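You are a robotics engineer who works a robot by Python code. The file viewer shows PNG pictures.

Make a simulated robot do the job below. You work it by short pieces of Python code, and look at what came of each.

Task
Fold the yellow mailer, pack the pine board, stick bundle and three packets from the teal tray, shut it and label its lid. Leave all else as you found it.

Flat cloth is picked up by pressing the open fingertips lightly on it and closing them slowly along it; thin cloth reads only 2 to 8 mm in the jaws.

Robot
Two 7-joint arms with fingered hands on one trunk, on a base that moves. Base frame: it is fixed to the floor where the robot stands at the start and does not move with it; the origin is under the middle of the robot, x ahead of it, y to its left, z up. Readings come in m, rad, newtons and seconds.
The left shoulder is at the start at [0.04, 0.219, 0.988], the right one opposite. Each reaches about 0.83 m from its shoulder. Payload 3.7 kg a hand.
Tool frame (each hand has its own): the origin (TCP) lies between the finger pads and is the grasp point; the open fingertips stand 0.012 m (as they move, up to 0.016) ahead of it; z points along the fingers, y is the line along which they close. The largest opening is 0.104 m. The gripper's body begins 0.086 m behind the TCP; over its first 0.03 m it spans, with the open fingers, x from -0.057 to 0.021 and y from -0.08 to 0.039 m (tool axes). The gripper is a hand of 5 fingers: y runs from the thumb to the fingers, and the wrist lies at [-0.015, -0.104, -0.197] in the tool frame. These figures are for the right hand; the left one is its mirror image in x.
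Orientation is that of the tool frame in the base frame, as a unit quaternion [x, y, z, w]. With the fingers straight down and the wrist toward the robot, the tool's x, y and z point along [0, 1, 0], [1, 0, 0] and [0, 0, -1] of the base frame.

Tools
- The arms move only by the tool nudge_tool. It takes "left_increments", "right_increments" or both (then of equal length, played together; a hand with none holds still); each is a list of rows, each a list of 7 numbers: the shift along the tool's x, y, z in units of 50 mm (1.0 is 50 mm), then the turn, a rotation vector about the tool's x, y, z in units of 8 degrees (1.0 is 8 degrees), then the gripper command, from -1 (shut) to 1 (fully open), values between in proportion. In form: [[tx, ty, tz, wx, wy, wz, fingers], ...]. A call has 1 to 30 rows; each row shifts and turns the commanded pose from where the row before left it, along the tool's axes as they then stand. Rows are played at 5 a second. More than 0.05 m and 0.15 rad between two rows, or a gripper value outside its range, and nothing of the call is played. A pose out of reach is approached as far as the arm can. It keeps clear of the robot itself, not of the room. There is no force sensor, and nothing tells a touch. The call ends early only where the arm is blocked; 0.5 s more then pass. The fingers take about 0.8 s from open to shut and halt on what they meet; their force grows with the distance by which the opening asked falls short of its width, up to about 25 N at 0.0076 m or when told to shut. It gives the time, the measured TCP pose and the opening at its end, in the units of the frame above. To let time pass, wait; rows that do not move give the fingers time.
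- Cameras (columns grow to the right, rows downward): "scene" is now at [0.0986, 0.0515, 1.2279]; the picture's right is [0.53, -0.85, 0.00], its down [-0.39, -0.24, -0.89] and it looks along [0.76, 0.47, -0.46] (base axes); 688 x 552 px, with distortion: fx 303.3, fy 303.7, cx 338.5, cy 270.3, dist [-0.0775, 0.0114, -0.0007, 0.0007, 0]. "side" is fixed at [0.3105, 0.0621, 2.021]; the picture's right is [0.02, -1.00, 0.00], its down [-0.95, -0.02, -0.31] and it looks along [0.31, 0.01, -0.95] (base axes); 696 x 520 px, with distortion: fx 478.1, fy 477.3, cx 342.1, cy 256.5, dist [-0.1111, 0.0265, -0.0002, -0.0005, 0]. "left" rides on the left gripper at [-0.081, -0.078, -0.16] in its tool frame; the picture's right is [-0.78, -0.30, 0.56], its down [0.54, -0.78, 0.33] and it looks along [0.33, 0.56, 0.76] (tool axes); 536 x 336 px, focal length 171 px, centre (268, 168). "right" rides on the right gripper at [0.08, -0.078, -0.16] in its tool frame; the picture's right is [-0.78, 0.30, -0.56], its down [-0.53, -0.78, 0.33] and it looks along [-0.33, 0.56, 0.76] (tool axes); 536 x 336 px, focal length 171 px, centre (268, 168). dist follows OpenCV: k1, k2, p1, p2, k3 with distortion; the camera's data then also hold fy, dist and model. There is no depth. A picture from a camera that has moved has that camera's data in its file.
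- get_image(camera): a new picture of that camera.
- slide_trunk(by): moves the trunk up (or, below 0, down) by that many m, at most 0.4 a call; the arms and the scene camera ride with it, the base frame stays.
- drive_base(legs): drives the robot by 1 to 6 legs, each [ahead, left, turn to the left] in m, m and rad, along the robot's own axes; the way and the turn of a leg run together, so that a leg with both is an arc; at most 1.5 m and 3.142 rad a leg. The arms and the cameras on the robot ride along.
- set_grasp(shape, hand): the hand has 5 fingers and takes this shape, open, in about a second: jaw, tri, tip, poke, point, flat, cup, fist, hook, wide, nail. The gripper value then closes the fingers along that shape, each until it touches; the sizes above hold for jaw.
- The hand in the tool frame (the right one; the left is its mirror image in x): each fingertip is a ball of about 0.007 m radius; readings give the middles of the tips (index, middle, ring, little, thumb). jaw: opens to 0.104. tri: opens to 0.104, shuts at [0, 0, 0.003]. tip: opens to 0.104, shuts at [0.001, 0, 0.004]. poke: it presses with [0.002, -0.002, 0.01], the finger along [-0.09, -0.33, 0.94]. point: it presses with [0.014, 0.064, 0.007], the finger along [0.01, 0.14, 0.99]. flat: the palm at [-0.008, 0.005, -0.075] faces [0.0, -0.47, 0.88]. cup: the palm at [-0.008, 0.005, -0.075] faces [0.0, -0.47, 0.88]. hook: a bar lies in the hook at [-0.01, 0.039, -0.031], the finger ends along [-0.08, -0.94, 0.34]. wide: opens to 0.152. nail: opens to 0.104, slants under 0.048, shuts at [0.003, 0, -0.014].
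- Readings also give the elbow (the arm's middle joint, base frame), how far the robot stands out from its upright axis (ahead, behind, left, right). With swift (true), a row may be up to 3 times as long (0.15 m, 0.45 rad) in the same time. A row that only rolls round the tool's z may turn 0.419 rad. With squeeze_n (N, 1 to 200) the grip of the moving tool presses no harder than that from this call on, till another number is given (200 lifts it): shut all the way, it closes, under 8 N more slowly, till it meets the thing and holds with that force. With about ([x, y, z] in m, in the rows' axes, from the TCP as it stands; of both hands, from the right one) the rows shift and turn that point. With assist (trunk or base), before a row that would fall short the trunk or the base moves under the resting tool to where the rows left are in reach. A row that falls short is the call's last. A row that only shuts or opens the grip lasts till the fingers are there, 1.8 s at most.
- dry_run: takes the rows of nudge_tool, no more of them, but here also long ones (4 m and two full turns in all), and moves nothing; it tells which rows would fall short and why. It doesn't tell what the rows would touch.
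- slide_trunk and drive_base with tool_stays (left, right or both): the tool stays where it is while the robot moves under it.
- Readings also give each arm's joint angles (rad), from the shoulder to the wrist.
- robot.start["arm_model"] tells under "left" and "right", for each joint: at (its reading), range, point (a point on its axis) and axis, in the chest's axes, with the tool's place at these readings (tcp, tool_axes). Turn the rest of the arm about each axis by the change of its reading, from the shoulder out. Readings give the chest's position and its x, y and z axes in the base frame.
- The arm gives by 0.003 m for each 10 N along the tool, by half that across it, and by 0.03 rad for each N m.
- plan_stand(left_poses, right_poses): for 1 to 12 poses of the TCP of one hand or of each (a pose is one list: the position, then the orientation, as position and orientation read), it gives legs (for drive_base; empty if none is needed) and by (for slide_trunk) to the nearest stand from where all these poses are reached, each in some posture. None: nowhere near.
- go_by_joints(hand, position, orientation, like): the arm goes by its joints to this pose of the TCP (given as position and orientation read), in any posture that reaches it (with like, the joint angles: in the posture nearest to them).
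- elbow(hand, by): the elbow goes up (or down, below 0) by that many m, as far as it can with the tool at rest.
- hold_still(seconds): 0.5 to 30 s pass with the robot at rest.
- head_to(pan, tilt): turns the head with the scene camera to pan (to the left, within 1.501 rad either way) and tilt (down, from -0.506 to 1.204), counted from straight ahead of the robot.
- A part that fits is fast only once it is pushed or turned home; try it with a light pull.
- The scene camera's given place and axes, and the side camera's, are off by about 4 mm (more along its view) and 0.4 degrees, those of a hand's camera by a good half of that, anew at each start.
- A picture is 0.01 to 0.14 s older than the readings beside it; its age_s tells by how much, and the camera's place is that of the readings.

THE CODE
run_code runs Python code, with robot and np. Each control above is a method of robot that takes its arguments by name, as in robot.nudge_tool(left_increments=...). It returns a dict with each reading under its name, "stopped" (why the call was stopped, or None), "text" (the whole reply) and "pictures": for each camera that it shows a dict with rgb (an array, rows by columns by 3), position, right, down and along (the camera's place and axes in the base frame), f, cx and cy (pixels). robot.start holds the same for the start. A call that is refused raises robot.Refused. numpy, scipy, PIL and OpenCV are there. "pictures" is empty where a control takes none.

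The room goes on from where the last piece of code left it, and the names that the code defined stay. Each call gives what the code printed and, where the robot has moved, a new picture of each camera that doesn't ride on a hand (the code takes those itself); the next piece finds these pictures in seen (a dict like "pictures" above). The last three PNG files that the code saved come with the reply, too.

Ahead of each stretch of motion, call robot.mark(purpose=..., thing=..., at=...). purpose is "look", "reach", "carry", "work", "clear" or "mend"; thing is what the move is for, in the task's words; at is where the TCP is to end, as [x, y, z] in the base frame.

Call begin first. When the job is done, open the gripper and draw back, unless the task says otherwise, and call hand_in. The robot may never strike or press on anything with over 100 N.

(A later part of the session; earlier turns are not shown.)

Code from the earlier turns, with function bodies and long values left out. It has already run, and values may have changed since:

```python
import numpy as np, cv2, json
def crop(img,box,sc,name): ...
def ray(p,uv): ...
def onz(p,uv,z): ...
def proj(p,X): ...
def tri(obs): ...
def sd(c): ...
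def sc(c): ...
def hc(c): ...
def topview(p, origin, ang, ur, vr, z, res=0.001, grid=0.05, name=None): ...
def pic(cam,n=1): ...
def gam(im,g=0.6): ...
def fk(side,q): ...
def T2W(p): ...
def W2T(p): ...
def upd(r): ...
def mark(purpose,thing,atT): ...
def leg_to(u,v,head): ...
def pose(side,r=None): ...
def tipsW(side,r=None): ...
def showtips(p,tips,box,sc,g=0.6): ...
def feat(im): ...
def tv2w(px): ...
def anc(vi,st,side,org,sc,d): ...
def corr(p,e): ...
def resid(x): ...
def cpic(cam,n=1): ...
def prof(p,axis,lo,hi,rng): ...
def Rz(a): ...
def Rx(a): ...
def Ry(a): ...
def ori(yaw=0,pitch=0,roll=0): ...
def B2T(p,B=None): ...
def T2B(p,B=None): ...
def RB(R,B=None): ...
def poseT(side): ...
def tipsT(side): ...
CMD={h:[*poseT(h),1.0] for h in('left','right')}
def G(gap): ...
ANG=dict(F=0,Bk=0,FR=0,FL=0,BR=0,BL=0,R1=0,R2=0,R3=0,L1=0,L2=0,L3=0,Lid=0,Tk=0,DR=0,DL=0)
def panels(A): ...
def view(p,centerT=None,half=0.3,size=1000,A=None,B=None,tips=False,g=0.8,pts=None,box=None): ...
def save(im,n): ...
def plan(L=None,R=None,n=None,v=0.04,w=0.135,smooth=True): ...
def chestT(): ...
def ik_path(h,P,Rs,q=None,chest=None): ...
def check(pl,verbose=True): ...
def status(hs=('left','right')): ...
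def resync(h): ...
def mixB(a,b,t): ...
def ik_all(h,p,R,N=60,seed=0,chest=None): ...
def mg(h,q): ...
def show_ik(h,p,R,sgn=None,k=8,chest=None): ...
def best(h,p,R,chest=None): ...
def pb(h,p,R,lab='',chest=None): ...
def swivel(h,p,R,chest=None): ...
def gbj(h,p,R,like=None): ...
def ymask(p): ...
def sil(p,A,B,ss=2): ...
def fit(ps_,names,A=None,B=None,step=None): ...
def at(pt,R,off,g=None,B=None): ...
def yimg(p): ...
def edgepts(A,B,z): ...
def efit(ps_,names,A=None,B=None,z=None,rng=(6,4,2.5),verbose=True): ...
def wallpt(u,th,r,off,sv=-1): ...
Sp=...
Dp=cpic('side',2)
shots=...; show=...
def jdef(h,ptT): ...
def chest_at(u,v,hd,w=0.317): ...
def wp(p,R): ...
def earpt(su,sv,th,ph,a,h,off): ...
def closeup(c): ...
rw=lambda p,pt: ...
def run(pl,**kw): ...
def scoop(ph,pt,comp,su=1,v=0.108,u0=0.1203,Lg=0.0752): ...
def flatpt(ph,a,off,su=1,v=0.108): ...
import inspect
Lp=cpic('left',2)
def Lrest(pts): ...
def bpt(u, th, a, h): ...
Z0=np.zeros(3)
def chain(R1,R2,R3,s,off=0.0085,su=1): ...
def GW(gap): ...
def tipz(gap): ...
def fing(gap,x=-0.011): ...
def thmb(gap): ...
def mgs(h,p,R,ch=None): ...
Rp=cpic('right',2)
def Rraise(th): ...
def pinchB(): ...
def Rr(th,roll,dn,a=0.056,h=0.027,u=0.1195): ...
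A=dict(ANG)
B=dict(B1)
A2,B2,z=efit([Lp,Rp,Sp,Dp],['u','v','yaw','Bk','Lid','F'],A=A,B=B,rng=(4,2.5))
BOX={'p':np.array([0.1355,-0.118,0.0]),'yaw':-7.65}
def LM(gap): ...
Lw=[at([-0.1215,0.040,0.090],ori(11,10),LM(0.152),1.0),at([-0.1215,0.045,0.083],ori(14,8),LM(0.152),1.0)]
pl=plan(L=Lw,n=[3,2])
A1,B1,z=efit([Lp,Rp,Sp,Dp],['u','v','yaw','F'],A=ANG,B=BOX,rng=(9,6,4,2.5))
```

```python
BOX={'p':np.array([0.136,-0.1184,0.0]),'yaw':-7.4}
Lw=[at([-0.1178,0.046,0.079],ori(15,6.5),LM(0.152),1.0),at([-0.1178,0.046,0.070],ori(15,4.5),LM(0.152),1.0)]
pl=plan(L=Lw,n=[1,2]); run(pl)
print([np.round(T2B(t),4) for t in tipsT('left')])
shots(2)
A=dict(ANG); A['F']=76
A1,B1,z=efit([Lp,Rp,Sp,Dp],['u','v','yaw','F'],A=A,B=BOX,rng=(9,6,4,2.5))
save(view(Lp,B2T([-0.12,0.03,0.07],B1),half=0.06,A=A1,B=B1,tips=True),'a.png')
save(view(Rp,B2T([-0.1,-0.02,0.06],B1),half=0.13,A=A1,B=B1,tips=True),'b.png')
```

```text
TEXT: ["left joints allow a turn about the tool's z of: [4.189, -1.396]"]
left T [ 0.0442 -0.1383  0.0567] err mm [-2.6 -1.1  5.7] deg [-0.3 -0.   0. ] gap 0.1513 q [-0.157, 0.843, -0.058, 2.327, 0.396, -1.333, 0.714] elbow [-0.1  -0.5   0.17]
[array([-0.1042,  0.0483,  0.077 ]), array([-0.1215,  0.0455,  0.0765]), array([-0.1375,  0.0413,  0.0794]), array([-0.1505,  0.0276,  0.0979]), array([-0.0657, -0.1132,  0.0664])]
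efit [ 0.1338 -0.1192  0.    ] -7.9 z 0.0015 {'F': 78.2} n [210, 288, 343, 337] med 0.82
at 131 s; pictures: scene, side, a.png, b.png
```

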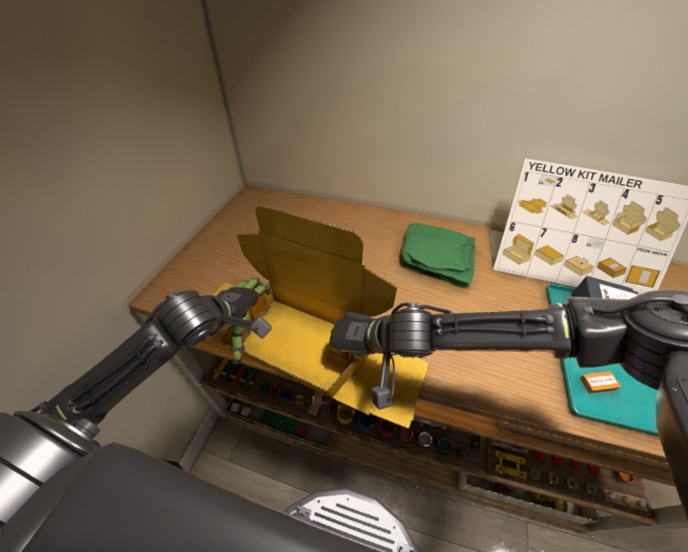

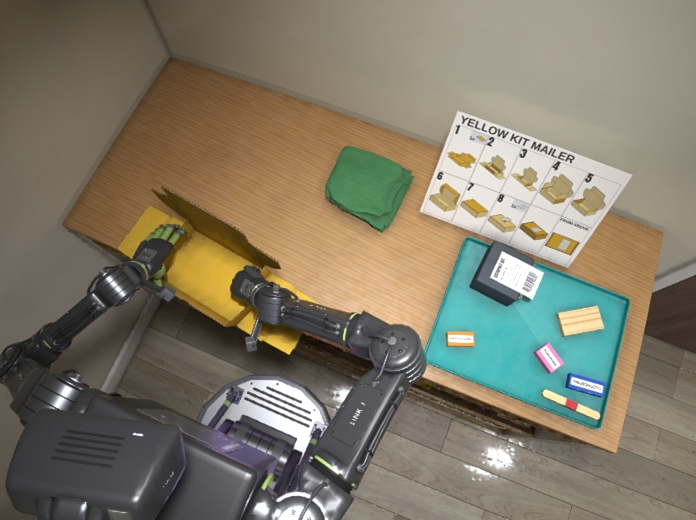

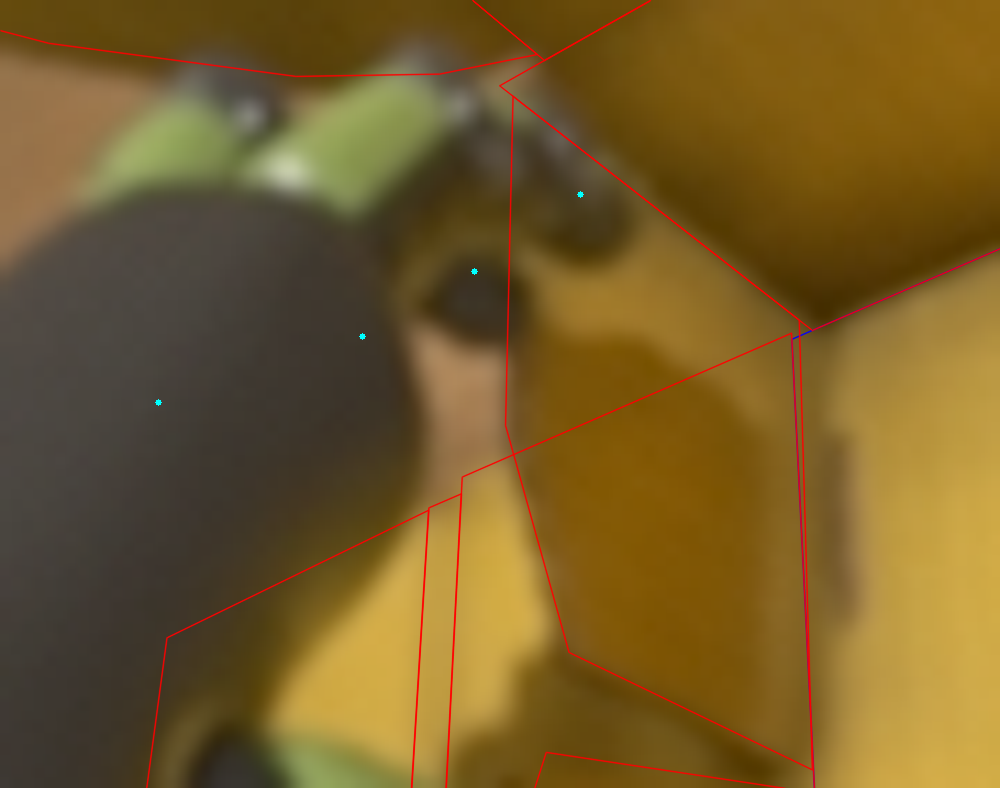

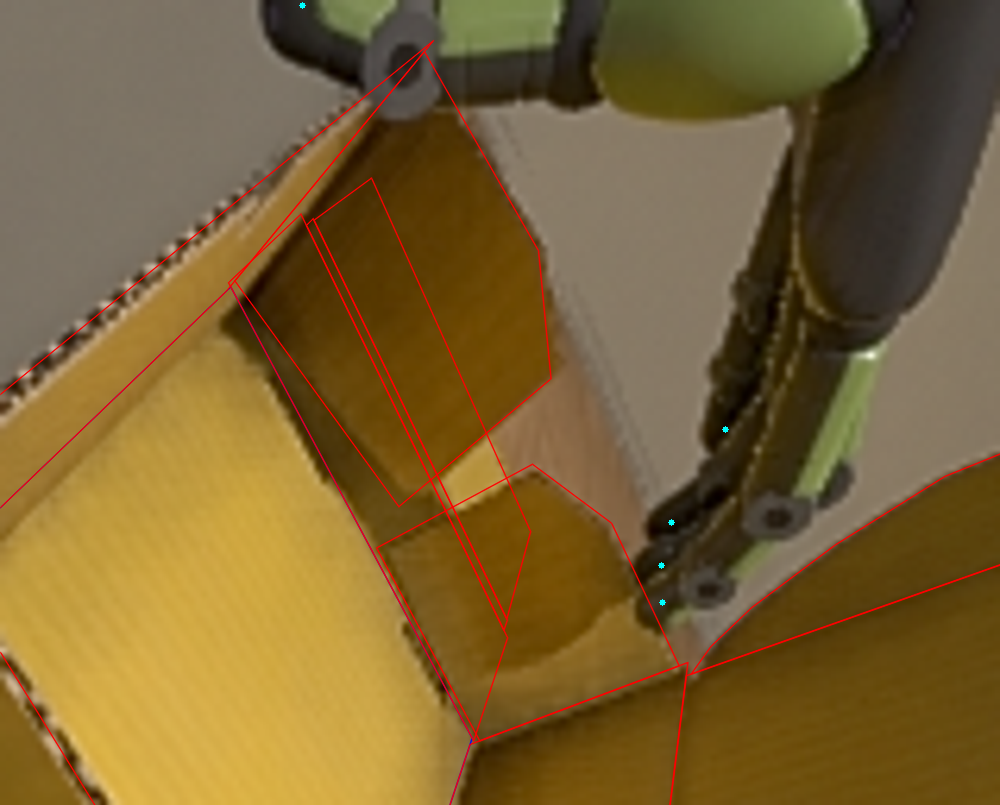

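```python
Lw=[at([-0.1175,0.046,0.0695],ori(18,6),LM(0.147),GW(0.147)),at([-0.1175,0.046,0.069],ori(21,7),LM(0.143),GW(0.143))]
pl=plan(L=Lw,n=[2,2]); run(pl)
print([np.round(T2B(t),4) for t in tipsT('left')])
shots(2)
A=dict(ANG); A['F']=88
A1,B1,z=efit([Lp,Rp,Sp,Dp],['u','v','yaw','F','Bk','Lid'],A=A,B=BOX,rng=(9,6,4,2.5))
save(view(Lp,B2T([-0.12,0.03,0.07],B1),half=0.06,A=A1,B=B1,tips=True),'a.png')
save(view(Rp,B2T([-0.1,-0.02,0.06],B1),half=0.13,A=A1,B=B1,tips=True),'b.png')
save(view(Lp,B2T([0.1,0.0,0.04],B1),half=0.13,A=A1,B=B1,tips=True),'c.png')
```

```text
TEXT: ["left joints allow a turn about the tool's z of: [4.363, -1.396]"]
left T [ 0.0529 -0.1315  0.0553] err mm [-1.3 -1.8  4.6] deg [-0.4  0.1 -0. ] gap 0.1484 q [-0.115, 0.754, -0.127, 2.337, 0.227, -1.407, 0.792] elbow [-0.08 -0.49  0.15]
[array([-0.1029,  0.0496,  0.0752]), array([-0.1194,  0.0455,  0.0777]), array([-0.1334,  0.0358,  0.0754]), array([-0.1465,  0.0236,  0.0944]), array([-0.054 , -0.0979,  0.0585])]
efit [ 0.1359 -0.1164  0.    ] -8.53 z 0.0015 {'F': 91.7, 'Bk': 92.3, 'Lid': -0.8} n [204, 347, 349, 355] med 0.81
at 132 s; pictures: scene, side, a.png, b.png, c.png
```

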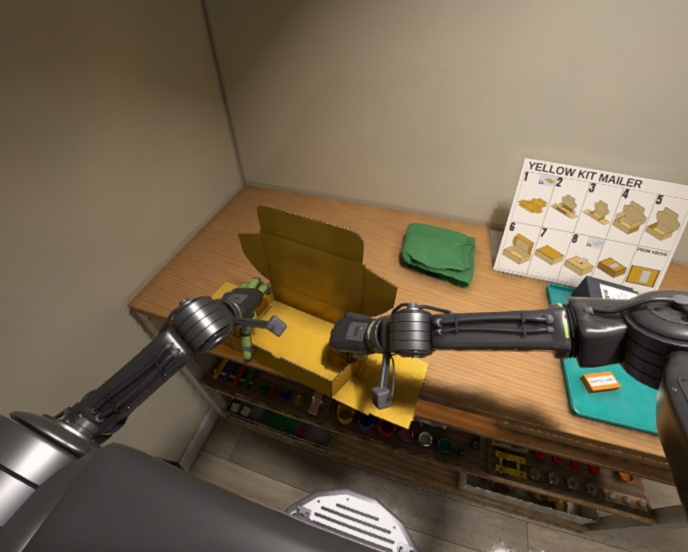

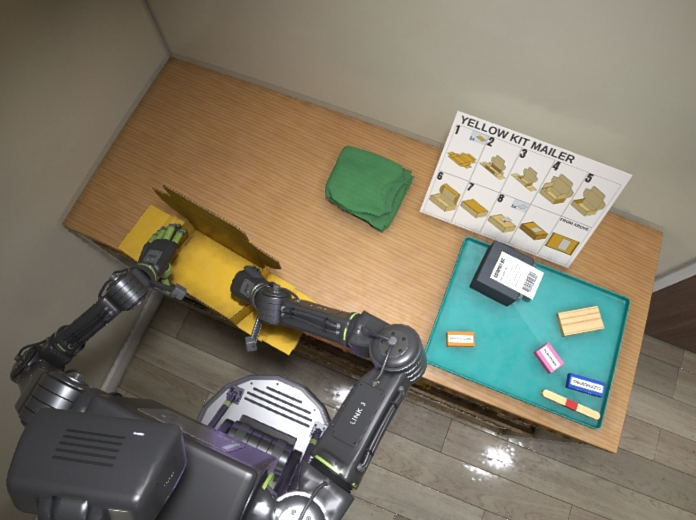

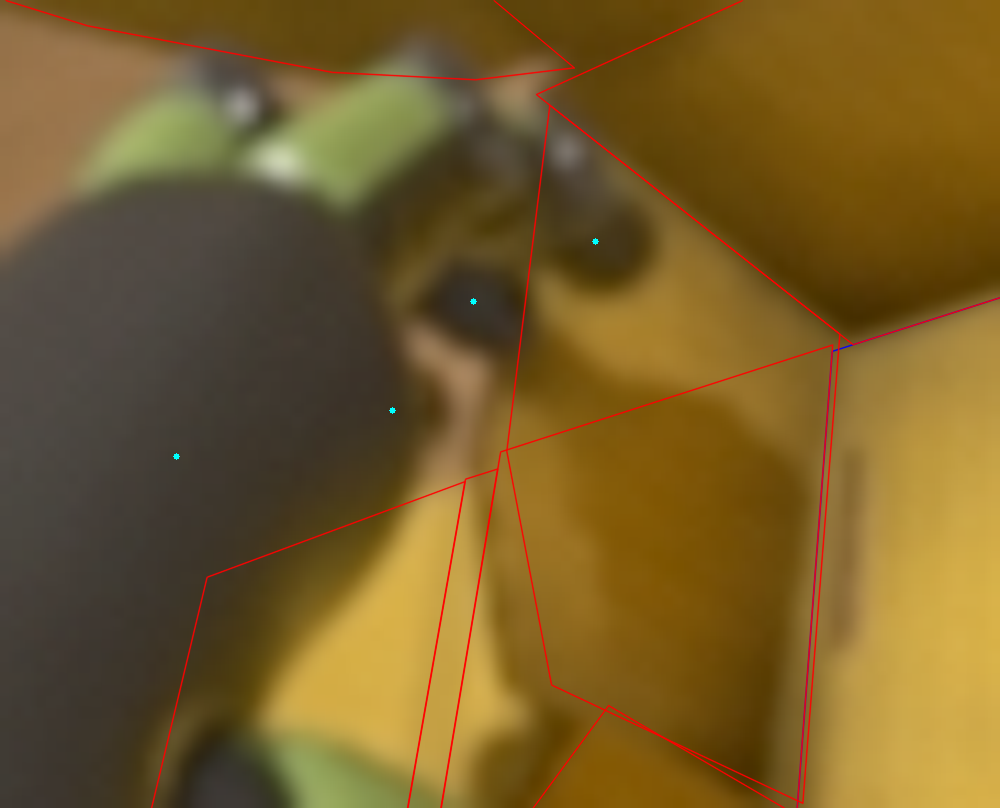

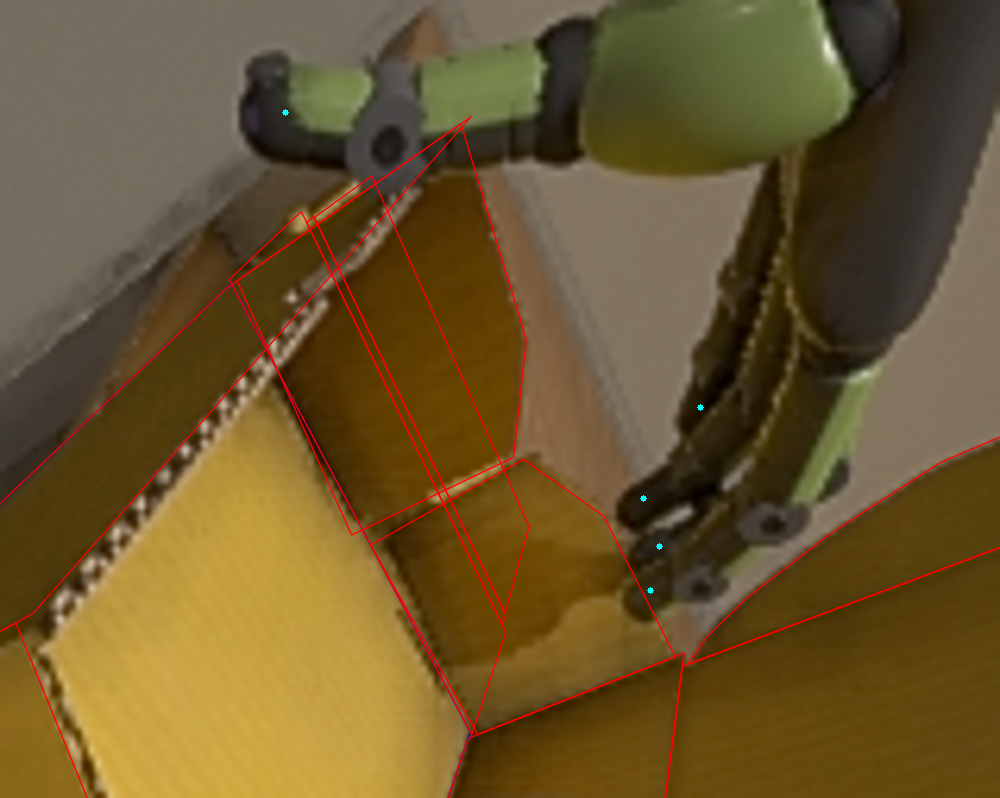

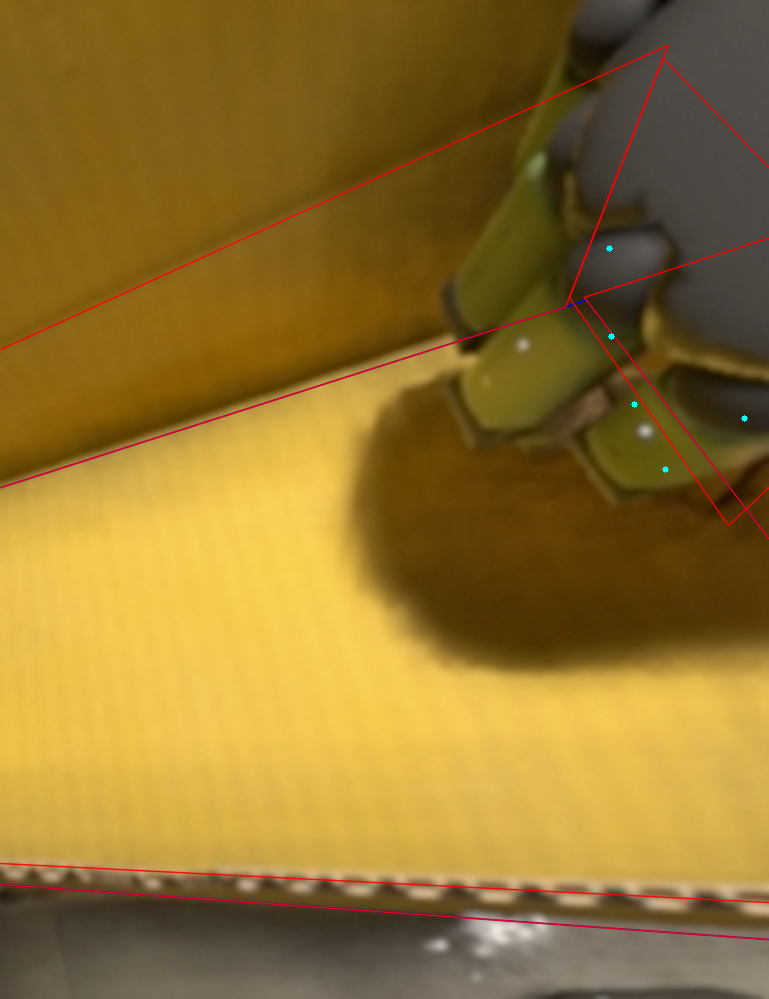

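```python
BOX={'p':np.array([0.136,-0.1166,0.0]),'yaw':-8.45}
ANG.update(F=91,Bk=91.5,BL=85,Lid=-1)
print('cmd',np.round(T2B(CMD['right'][0]),4),'act',np.round(T2B(poseT('right')[0]),4)); print([np.round(T2B(t),4) for t in tipsT('right')])
mark('work','front right ear of the yellow mailer',B2T([0.10,-0.02,0.04]))
p0,R0,_=CMD['right']
run(plan(R=[(p0+np.array([0,0,0.005]),R0,G(0.03))],n=[2]))
Rw=[at([0.124,0.017,0.036],ori(92,0,-8),Z0,G(0.07)),at([0.124,-0.018,0.04],ori(90,0,0),Z0,G(0.07))]
run(plan(R=Rw,n=[2,2]))
print([np.round(T2B(t),4) for t in tipsT('left')]); print([np.round(T2B(t),4) for t in tipsT('right')])
shots(2)
A1,B1,z=efit([Lp,Rp,Sp,Dp],['u','v','yaw','F','Bk','Lid','FR','BR'],A=ANG,B=BOX,rng=(9,6,4,2.5))
show(A1,B1,'LR')
```

```text
cmd [0.1168 0.0208 0.0158] act [0.1186 0.0214 0.0169]
[array([0.1129, 0.0159, 0.0107]), array([0.1131, 0.0321, 0.0154]), array([0.1126, 0.0469, 0.0244]), array([0.113 , 0.0586, 0.0413]), array([0.1254, 0.0223, 0.0148])]
TEXT: ["right joints allow a turn about the tool's z of: [2.094, -0.175]"]
right T [ 0.2561 -0.1129  0.0176] err mm [ 1.5  0.3 -3.2] deg [ 0.5 -0.1  0.1] gap 0.032 q [1.442, 0.227, -1.988, 1.74, 0.831, -0.569, 0.335] elbow [ 0.62 -0.17  0.34]
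TEXT: ["right joints allow a turn about the tool's z of: [1.92, -1.571]"]
right T [ 0.2571 -0.1507  0.0379] err mm [ 1.1  1.9 -2.1] deg [ 0.2 -0.1 -0.3] gap 0.0674 q [1.361, 0.077, -1.758, 1.26, 2.149, -1.241, -2.023] elbow [ 0.58 -0.17  0.31]
[array([-0.1007,  0.0434,  0.0764]), array([-0.1191,  0.0455,  0.0814]), array([-0.1327,  0.0306,  0.0757]), array([-0.1445,  0.019 ,  0.0948]), array([-0.0541, -0.0998,  0.0559])]
[array([ 0.1268, -0.0574,  0.0317]), array([ 0.1109, -0.0557,  0.037 ]), array([ 0.096 , -0.0579,  0.0454]), array([ 0.0853, -0.0579,  0.0618]), array([0.1258, 0.0272, 0.0357])]
efit [ 0.1367 -0.1207  0.    ] -10.76 z 0.0015 {'F': 92.7, 'Bk': 85.0, 'Lid': 7.7, 'FR': 74.8, 'BR': 96.3} n [180, 189, 201, 229] med 0.67
at 137 s; pictures: scene, side, a.png, b.png
```

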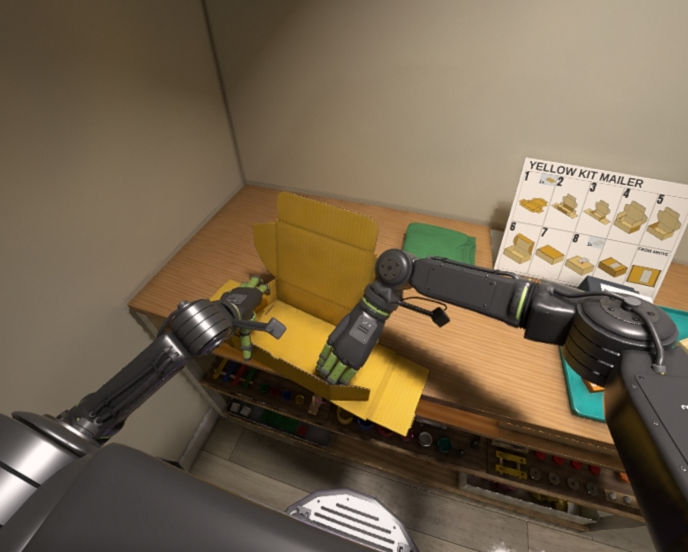

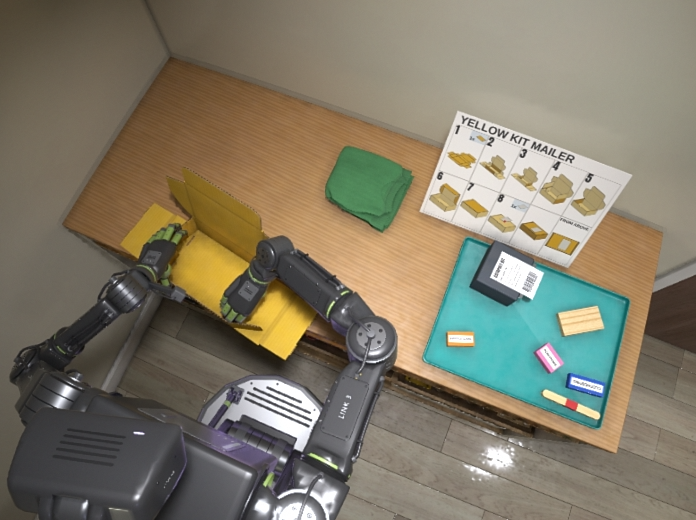

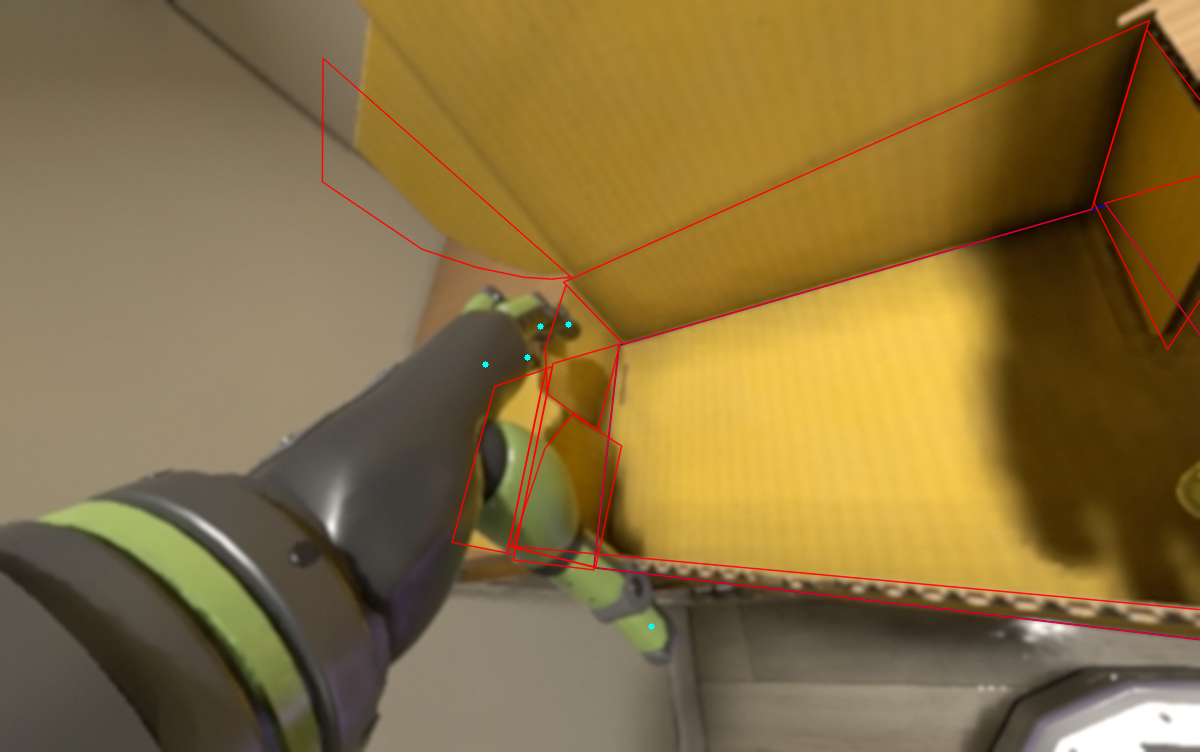

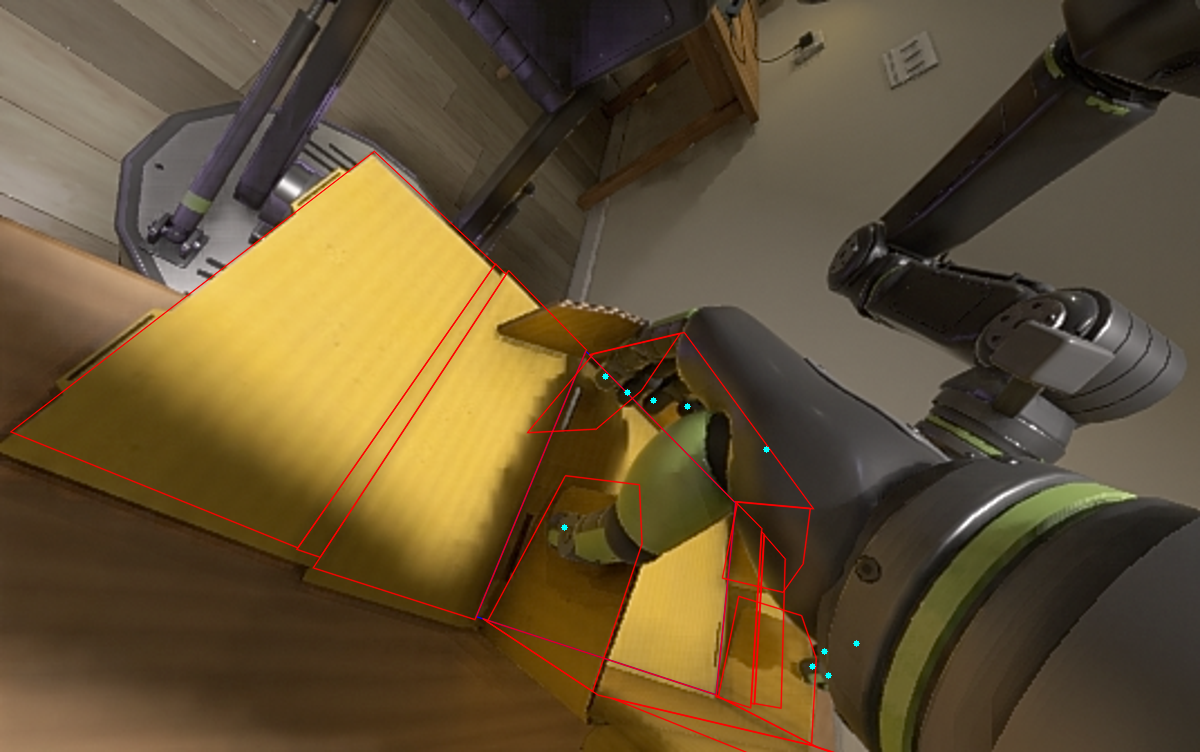

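```python
used={}
import types
def names(co):
    s=set(co.co_names)
    for c in co.co_consts:
        if isinstance(c,types.CodeType): s|=names(c)
    return s
for n,v in list(globals().items()):
    if inspect.isfunction(v) and v.__globals__ is globals():
        for k in names(v.__code__):
            if k in globals() and not callable(globals()[k]) and not inspect.ismodule(globals()[k]): used.setdefault(k,[]).append(n)
print(used)
R0=np.array([[-1.,0,0],[0,1,0],[0,0,-1]])
print(np.round(ori(90,0,20),2))
print('R act', np.round(T2B(poseT('right')[0]),4), np.round(RB(np.eye(3)).T@poseT('right')[1],2))
A=dict(ANG); A.update(FR=30,Bk=86,Lid=-25,F=91,BR=95)
A1,B1,z=efit([Lp,Rp,Sp,Dp],['u','v','yaw','F','Bk','Lid','FR','BR','DR'],A=A,B=B1,rng=(14,9,6,4,2.5))
show(A1,B1,'RSD')
```

```text
{'robot': ['pic', 'mark', 'check', 'gbj', '_run'], 'T': ['fk', 'T2W', 'tipsW', 'corr', 'B2T', 'poseT', 'panels', 'plan', 'chestT', 'ik_path', 'check', 'status', 'jdef'], 'AM': ['fk', 'ik_path', 'ik_all', 'mg'], 'RT': ['T2W', 'W2T', 'poseT', 'chestT', 'gbj', 'wp'], 'OT': ['T2W', 'W2T'], 'ST': ['upd', 'leg_to', 'pose', 'tipsW', 'chestT', 'ik_path', 'status', 'jdef'], 'ur': ['tv2w'], 'vr': ['tv2w'], 'res': ['tv2w'], 'ang0': ['tv2w', 'prof'], 'c0': ['tv2w'], 'ANC': ['anc', 'resid'], 'OBS': ['resid'], 'cams': ['resid'], 'views': ['resid'], 'fp': ['resid'], 'CE': ['cpic'], 'cc': ['prof'], 'R0': ['ori'], 'BOX': ['B2T', 'T2B', 'RB', 'fit', 'efit'], 'CMD': ['plan', 'status', 'resync', 'gbj', 'jdef', '_run'], 'PZ': ['Rr', 'Rraise', 'pinchB'], 'ZT': ['sil', 'efit', 'wallpt', 'earpt', 'scoop', 'flatpt'], 'x': ['fit', 'efit'], 'ANG': ['fit', 'efit', 'closeup'], 'panels0': ['edgepts'], 'Lp': ['shots', 'show'], 'Dp': ['shots', 'show'], 'Sp': ['shots', 'show', 'closeup'], 'Rp': ['shots', 'show', 'closeup'],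 'THB': ['rw'], 'gS': ['rw', 'Lrest'], 'THBL': ['Lrest']}
[[-0.   -1.   -0.  ]
 [-0.94  0.   -0.34]
 [ 0.34  0.   -0.94]]
R act [ 0.1248 -0.016   0.0379] [[ 0.96 -0.06 -0.27]
 [-0.06 -1.    0.02]
 [-0.27 -0.   -0.96]]
efit [ 0.136  -0.1206  0.    ] -10.54 z 0.0015 {'F': 92.6, 'Bk': 91.6, 'Lid': -29.5, 'FR': 30.9, 'BR': 93.1, 'DR': -37.8} n [174, 215, 214, 237] med 0.66
at 137 s; pictures: a.png, b.png, c.png
```

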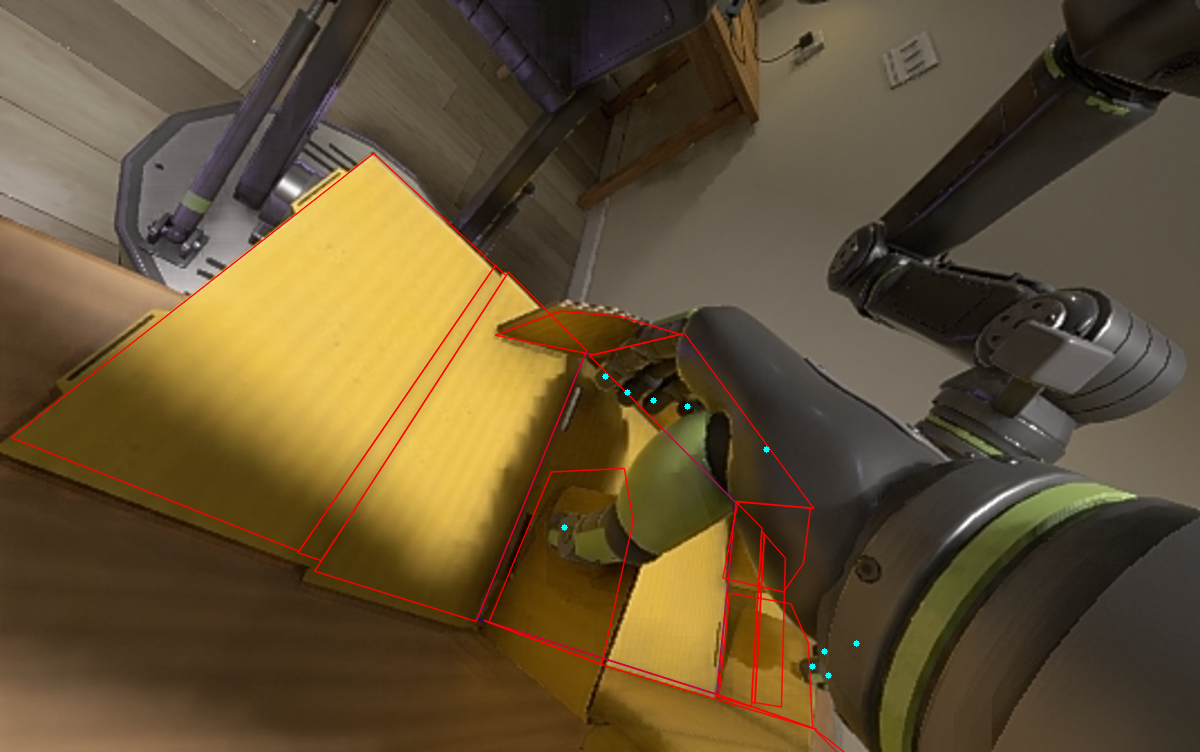

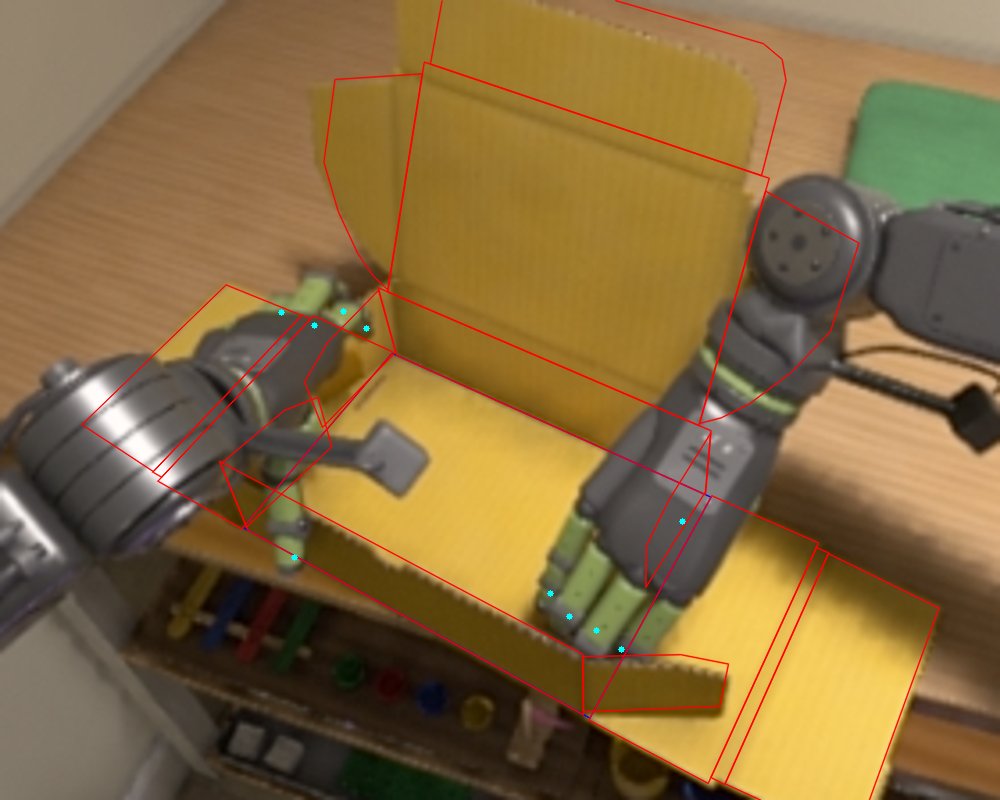

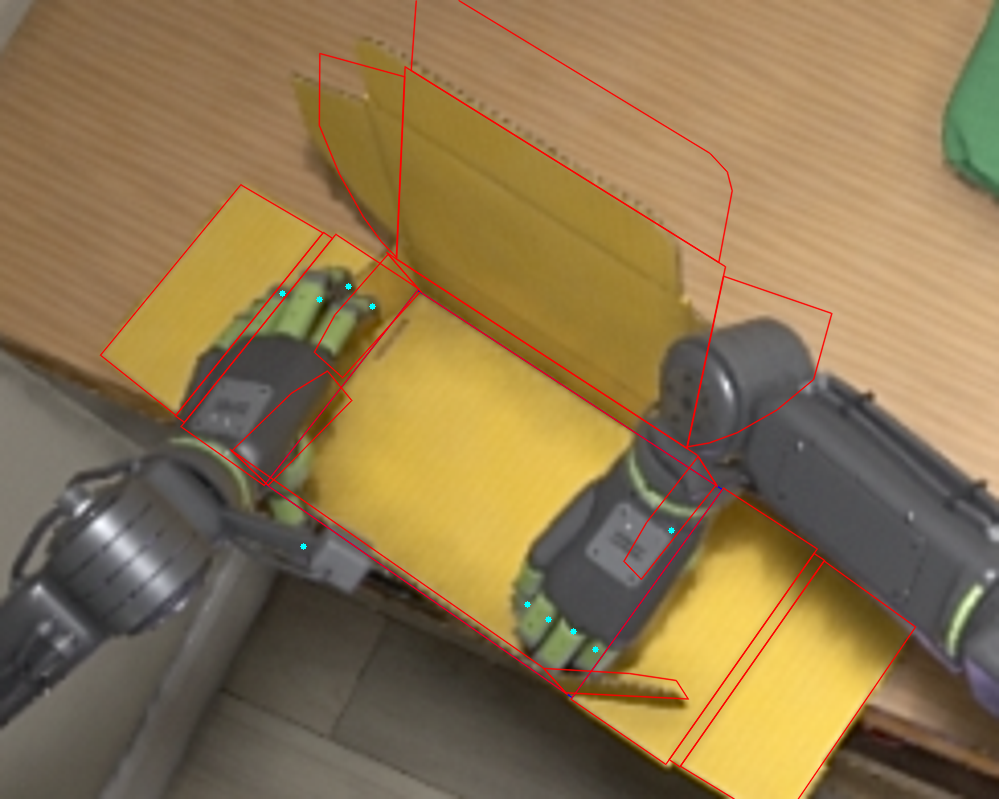

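```python
BOX={'p':np.array([0.136,-0.1206,0.0]),'yaw':-10.5}
mark('mend','front right ear of the yellow mailer',B2T([0.135,-0.02,0.105]))
pc,Rc,_=CMD['right']
Rw=[(pc+np.array([0.004,0.003,0.03]),Rc,G(0.052)),(pc+np.array([0.012,0.0,0.068]),Rc,G(0.052)),at([0.14,-0.02,0.112],ori(135,0,-8),Z0,G(0.065)),at([0.138,-0.02,0.105],ori(90,0,0),Z0,G(0.08))]
for p_,R_,g_ in Rw: print(np.round(T2B(p_),3), np.round(R_[:,1],2), np.round(R_[:,2],2))
pl=plan(R=Rw,n=[2,2,6,6]); check(pl)
```

```text
[ 0.127 -0.006  0.07 ] [-0.2  -0.98 -0.  ] [-0.27  0.06 -0.96]
[ 0.136 -0.007  0.108] [-0.2  -0.98 -0.  ] [-0.27  0.06 -0.96]
[ 0.14  -0.02   0.112] [-0.82 -0.57  0.  ] [-0.08  0.11 -0.99]
[ 0.138 -0.02   0.105] [-0.98  0.18  0.  ] [ 0.  0. -1.]
right 16 rows; ik err 0.0002 q end [ 2.    0.1  -2.31  1.94  1.25 -0.2   0.71] elbow min u,w 0.575 0.31 max v -0.168 wrist min u,w 0.316 0.234
dry: every row is in reach
at 137 s; pictures: scene, side
```

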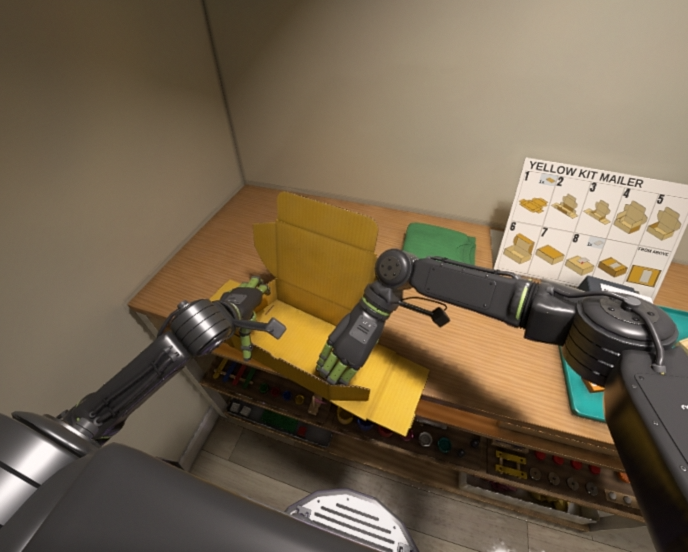

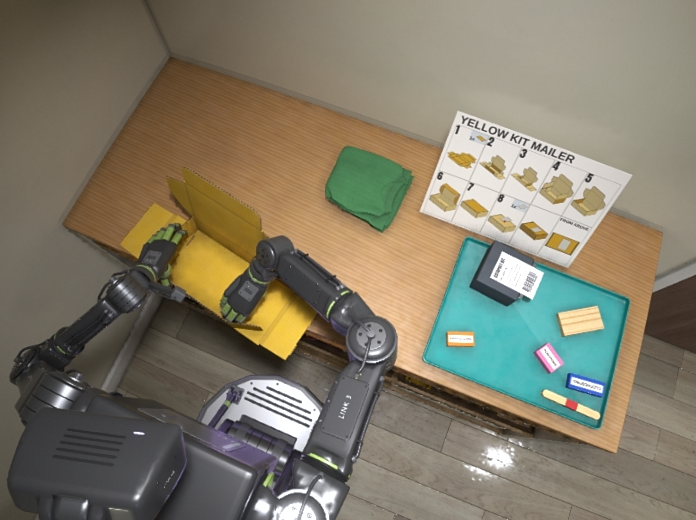

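```python
Rw[2]=at([0.14,-0.02,0.114],ori(135,6,-8),Z0,G(0.065)); Rw[3]=at([0.138,-0.02,0.11],ori(92,12,0),Z0,G(0.08))
pl=plan(R=Rw,n=[2,2,6,6]); check(pl); run(pl)
print([np.round(T2B(t),4) for t in tipsT('left')])
shots(2)
A=dict(ANG); A.update(FR=60,Bk=88,Lid=-5,F=91,BR=93)
A1,B1,z=efit([Lp,Rp,Sp,Dp],['u','v','yaw','F','Bk','Lid','FR','BR','DR'],A=A,B=BOX,rng=(14,9,6,4,2.5))
show(A1,B1,'LRS')
```

```text
right 16 rows; ik err 0.0002 q end [ 2.12  0.01 -2.56  2.    2.08  0.33 -0.1 ] elbow min u,w 0.563 0.31 max v -0.168 wrist min u,w 0.316 0.234
dry: every row is in reach
TEXT: ["right joints allow a turn about the tool's z of: [0.0, -0.175]"]
right T [ 0.2698 -0.1654  0.1064] err mm [ 1.7  0.  -3.6] deg [ 0.   0.4 -0.2] gap 0.0812 q [2.07, 0.066, -2.524, 1.998, 2.152, 0.286, -0.23] elbow [ 0.58 -0.2   0.52]
[array([-0.1031,  0.0432,  0.0764]), array([-0.1227,  0.0424,  0.0802]), array([-0.1345,  0.029 ,  0.0757]), array([-0.1459,  0.017 ,  0.0948]), array([-0.0472, -0.0946,  0.0553])]
efit [ 0.141  -0.1164  0.    ] -9.09 z 0.0015 {'F': 90.5, 'Bk': 84.6, 'Lid': -0.6, 'FR': 52.2, 'BR': 84.8, 'DR': 0.2} n [232, 333, 314, 284] med 0.63
at 141 s; pictures: scene, side, a.png, b.png, c.png
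```

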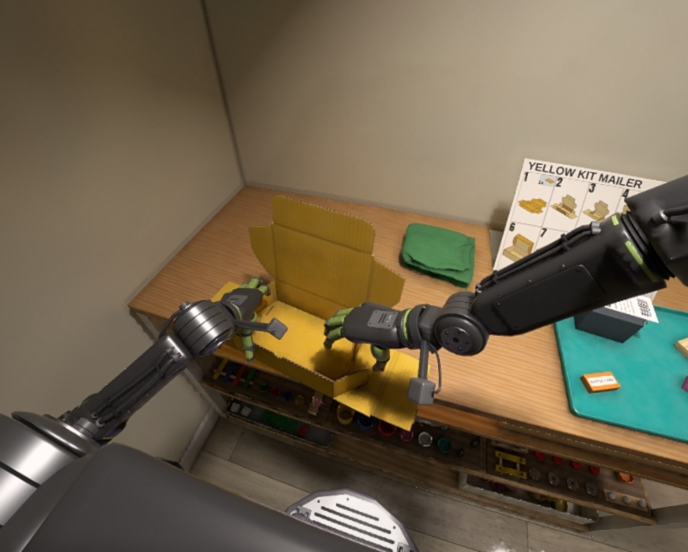

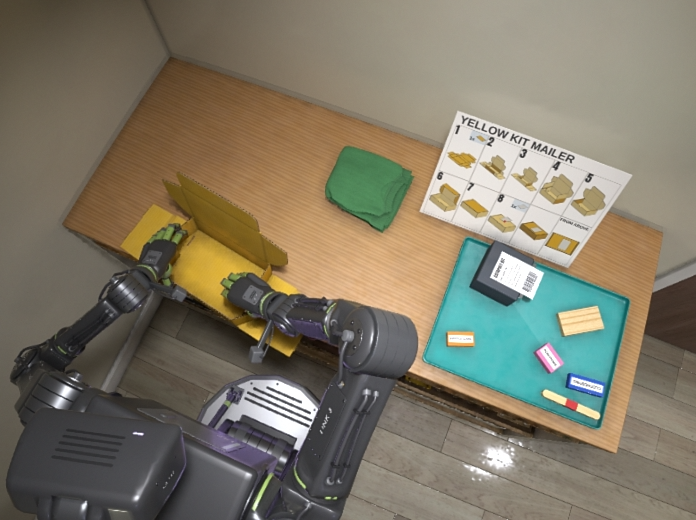

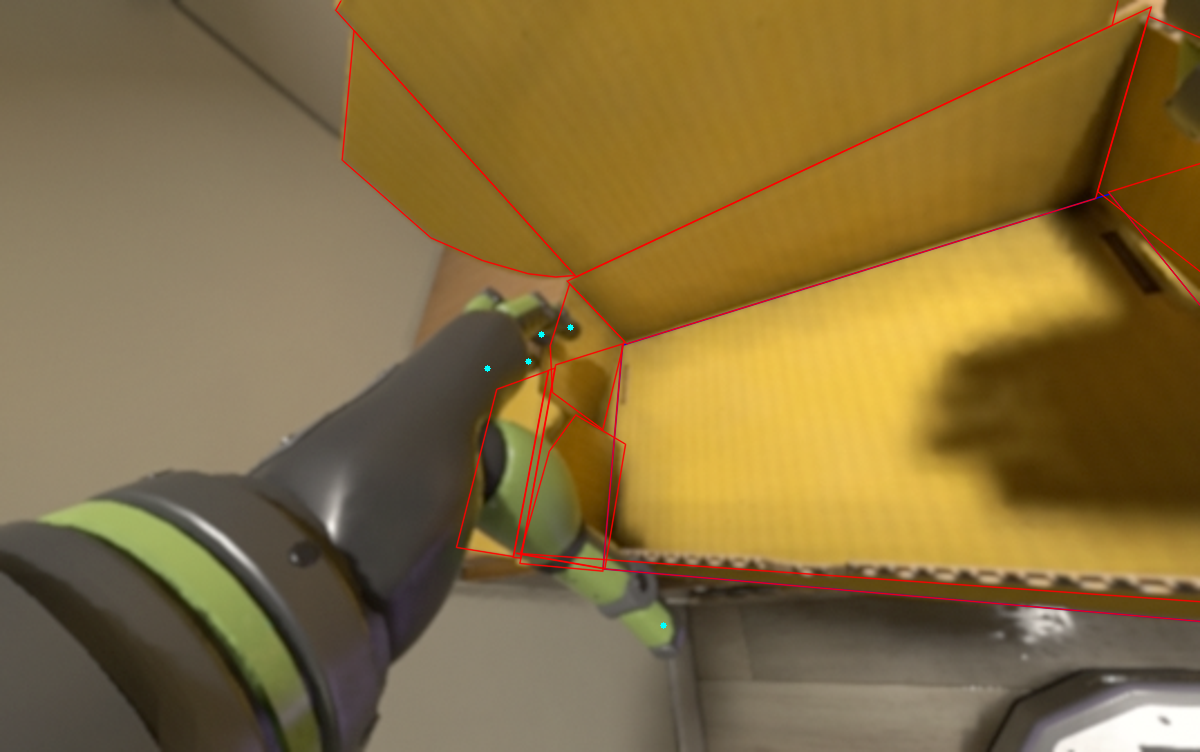

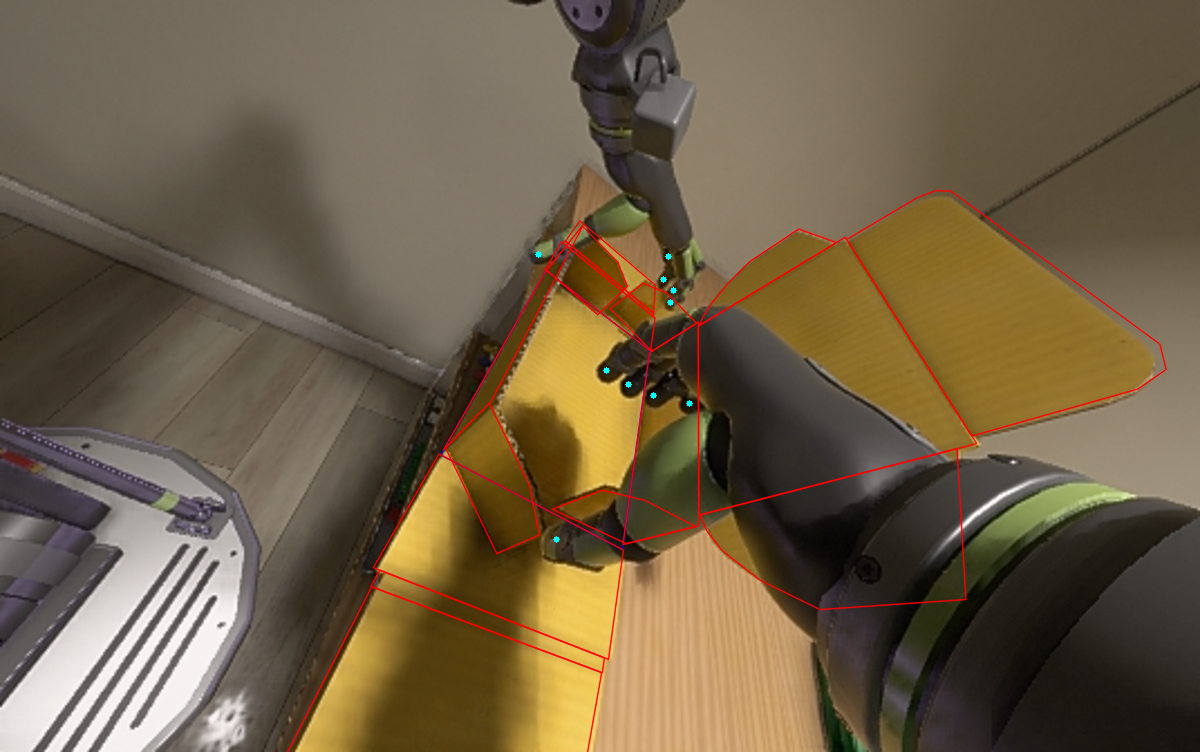

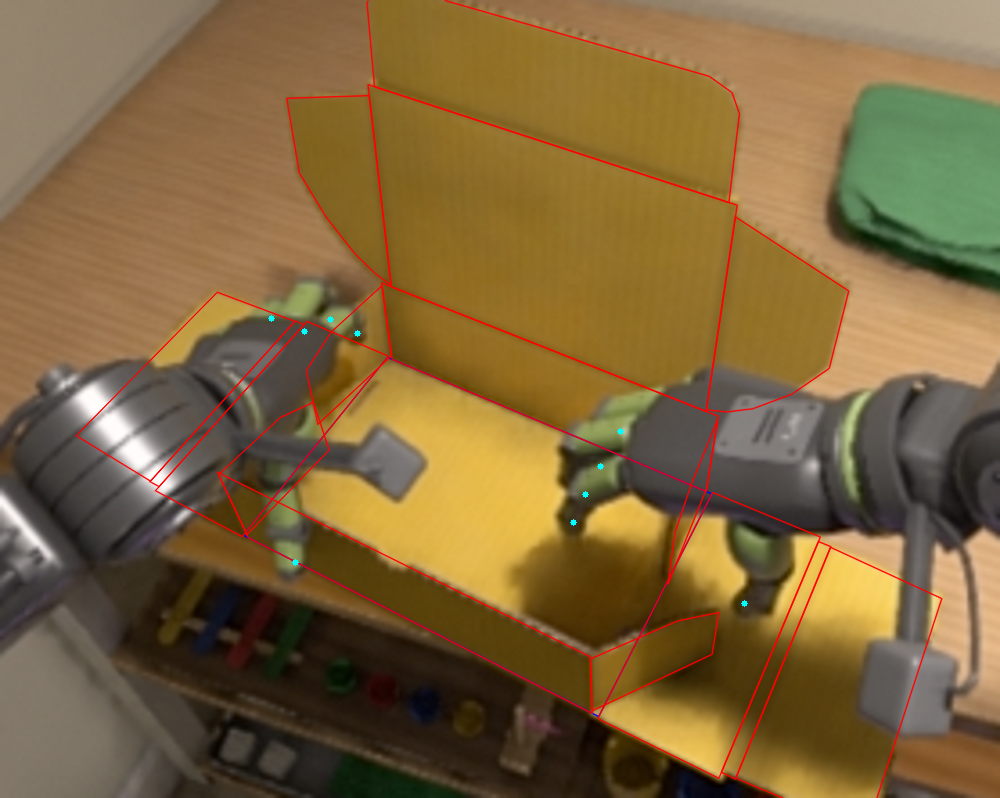

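```python
BOX={'p':np.array([0.141,-0.1164,0.0]),'yaw':-9.1}
ANG.update(F=90.5,Bk=85,FR=52,BR=85,Lid=-1)
pc,Rc,gc=CMD['left']
th_c=pc+Rc@thmb(0.143); mid_c=pc+Rc@LM(0.143)
print('thumb cmd',np.round(T2B(th_c),4),'mid cmd',np.round(T2B(mid_c),4))
Rn=Rc@Rx(2.0) if (Rc@Rx(2.0)@np.array([0,1,0]))[2]<(Rc@np.array([0,1,0]))[2] else Rc@Rx(-2.0)
pn=th_c-Rn@thmb(0.134)
print('new mid',np.round(T2B(pn+Rn@LM(0.134)),4))
def earth(ph,a=0.058,off=0.0085,w=0.045):
    t=np.radians(ph); return np.array([0.1203+a*np.cos(t)+off*np.sin(t),-0.0793+a*np.sin(t)-off*np.cos(t),w])
Rw=[at(earth(52,off=0.02,w=0.085),ori(90,10,0),thmb(0.07),G(0.07)),at(earth(52,off=0.018),ori(90,8,0),thmb(0.07),G(0.07)),at(earth(75),ori(90,5,0),thmb(0.06),G(0.06)),at(earth(102),ori(90,2,0),thmb(0.05),G(0.05))]
Lw=[(pn,Rn,GW(0.134))]*4
pl=plan(L=Lw,R=Rw,n=[2,2,2,2]); check(pl)
```

```text
thumb cmd [-0.0531 -0.1     0.0514] mid cmd [-0.1234  0.0397  0.069 ]
new mid [-0.1202  0.0319  0.0628]
left 8 rows; ik err 0.0002 q end [-0.11  0.75 -0.13  2.33  0.25 -1.42  0.79] elbow min u,w -0.079 0.148 max v -0.493 wrist min u,w 0.069 0.234
right 8 rows; ik err 0.0002 q end [ 1.96 -0.19 -2.5   1.71  2.33  0.09 -0.25] elbow min u,w 0.502 0.483 max v -0.188 wrist min u,w 0.334 0.237
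dry: every row is in reach
at 141 s; pictures: scene, side
```

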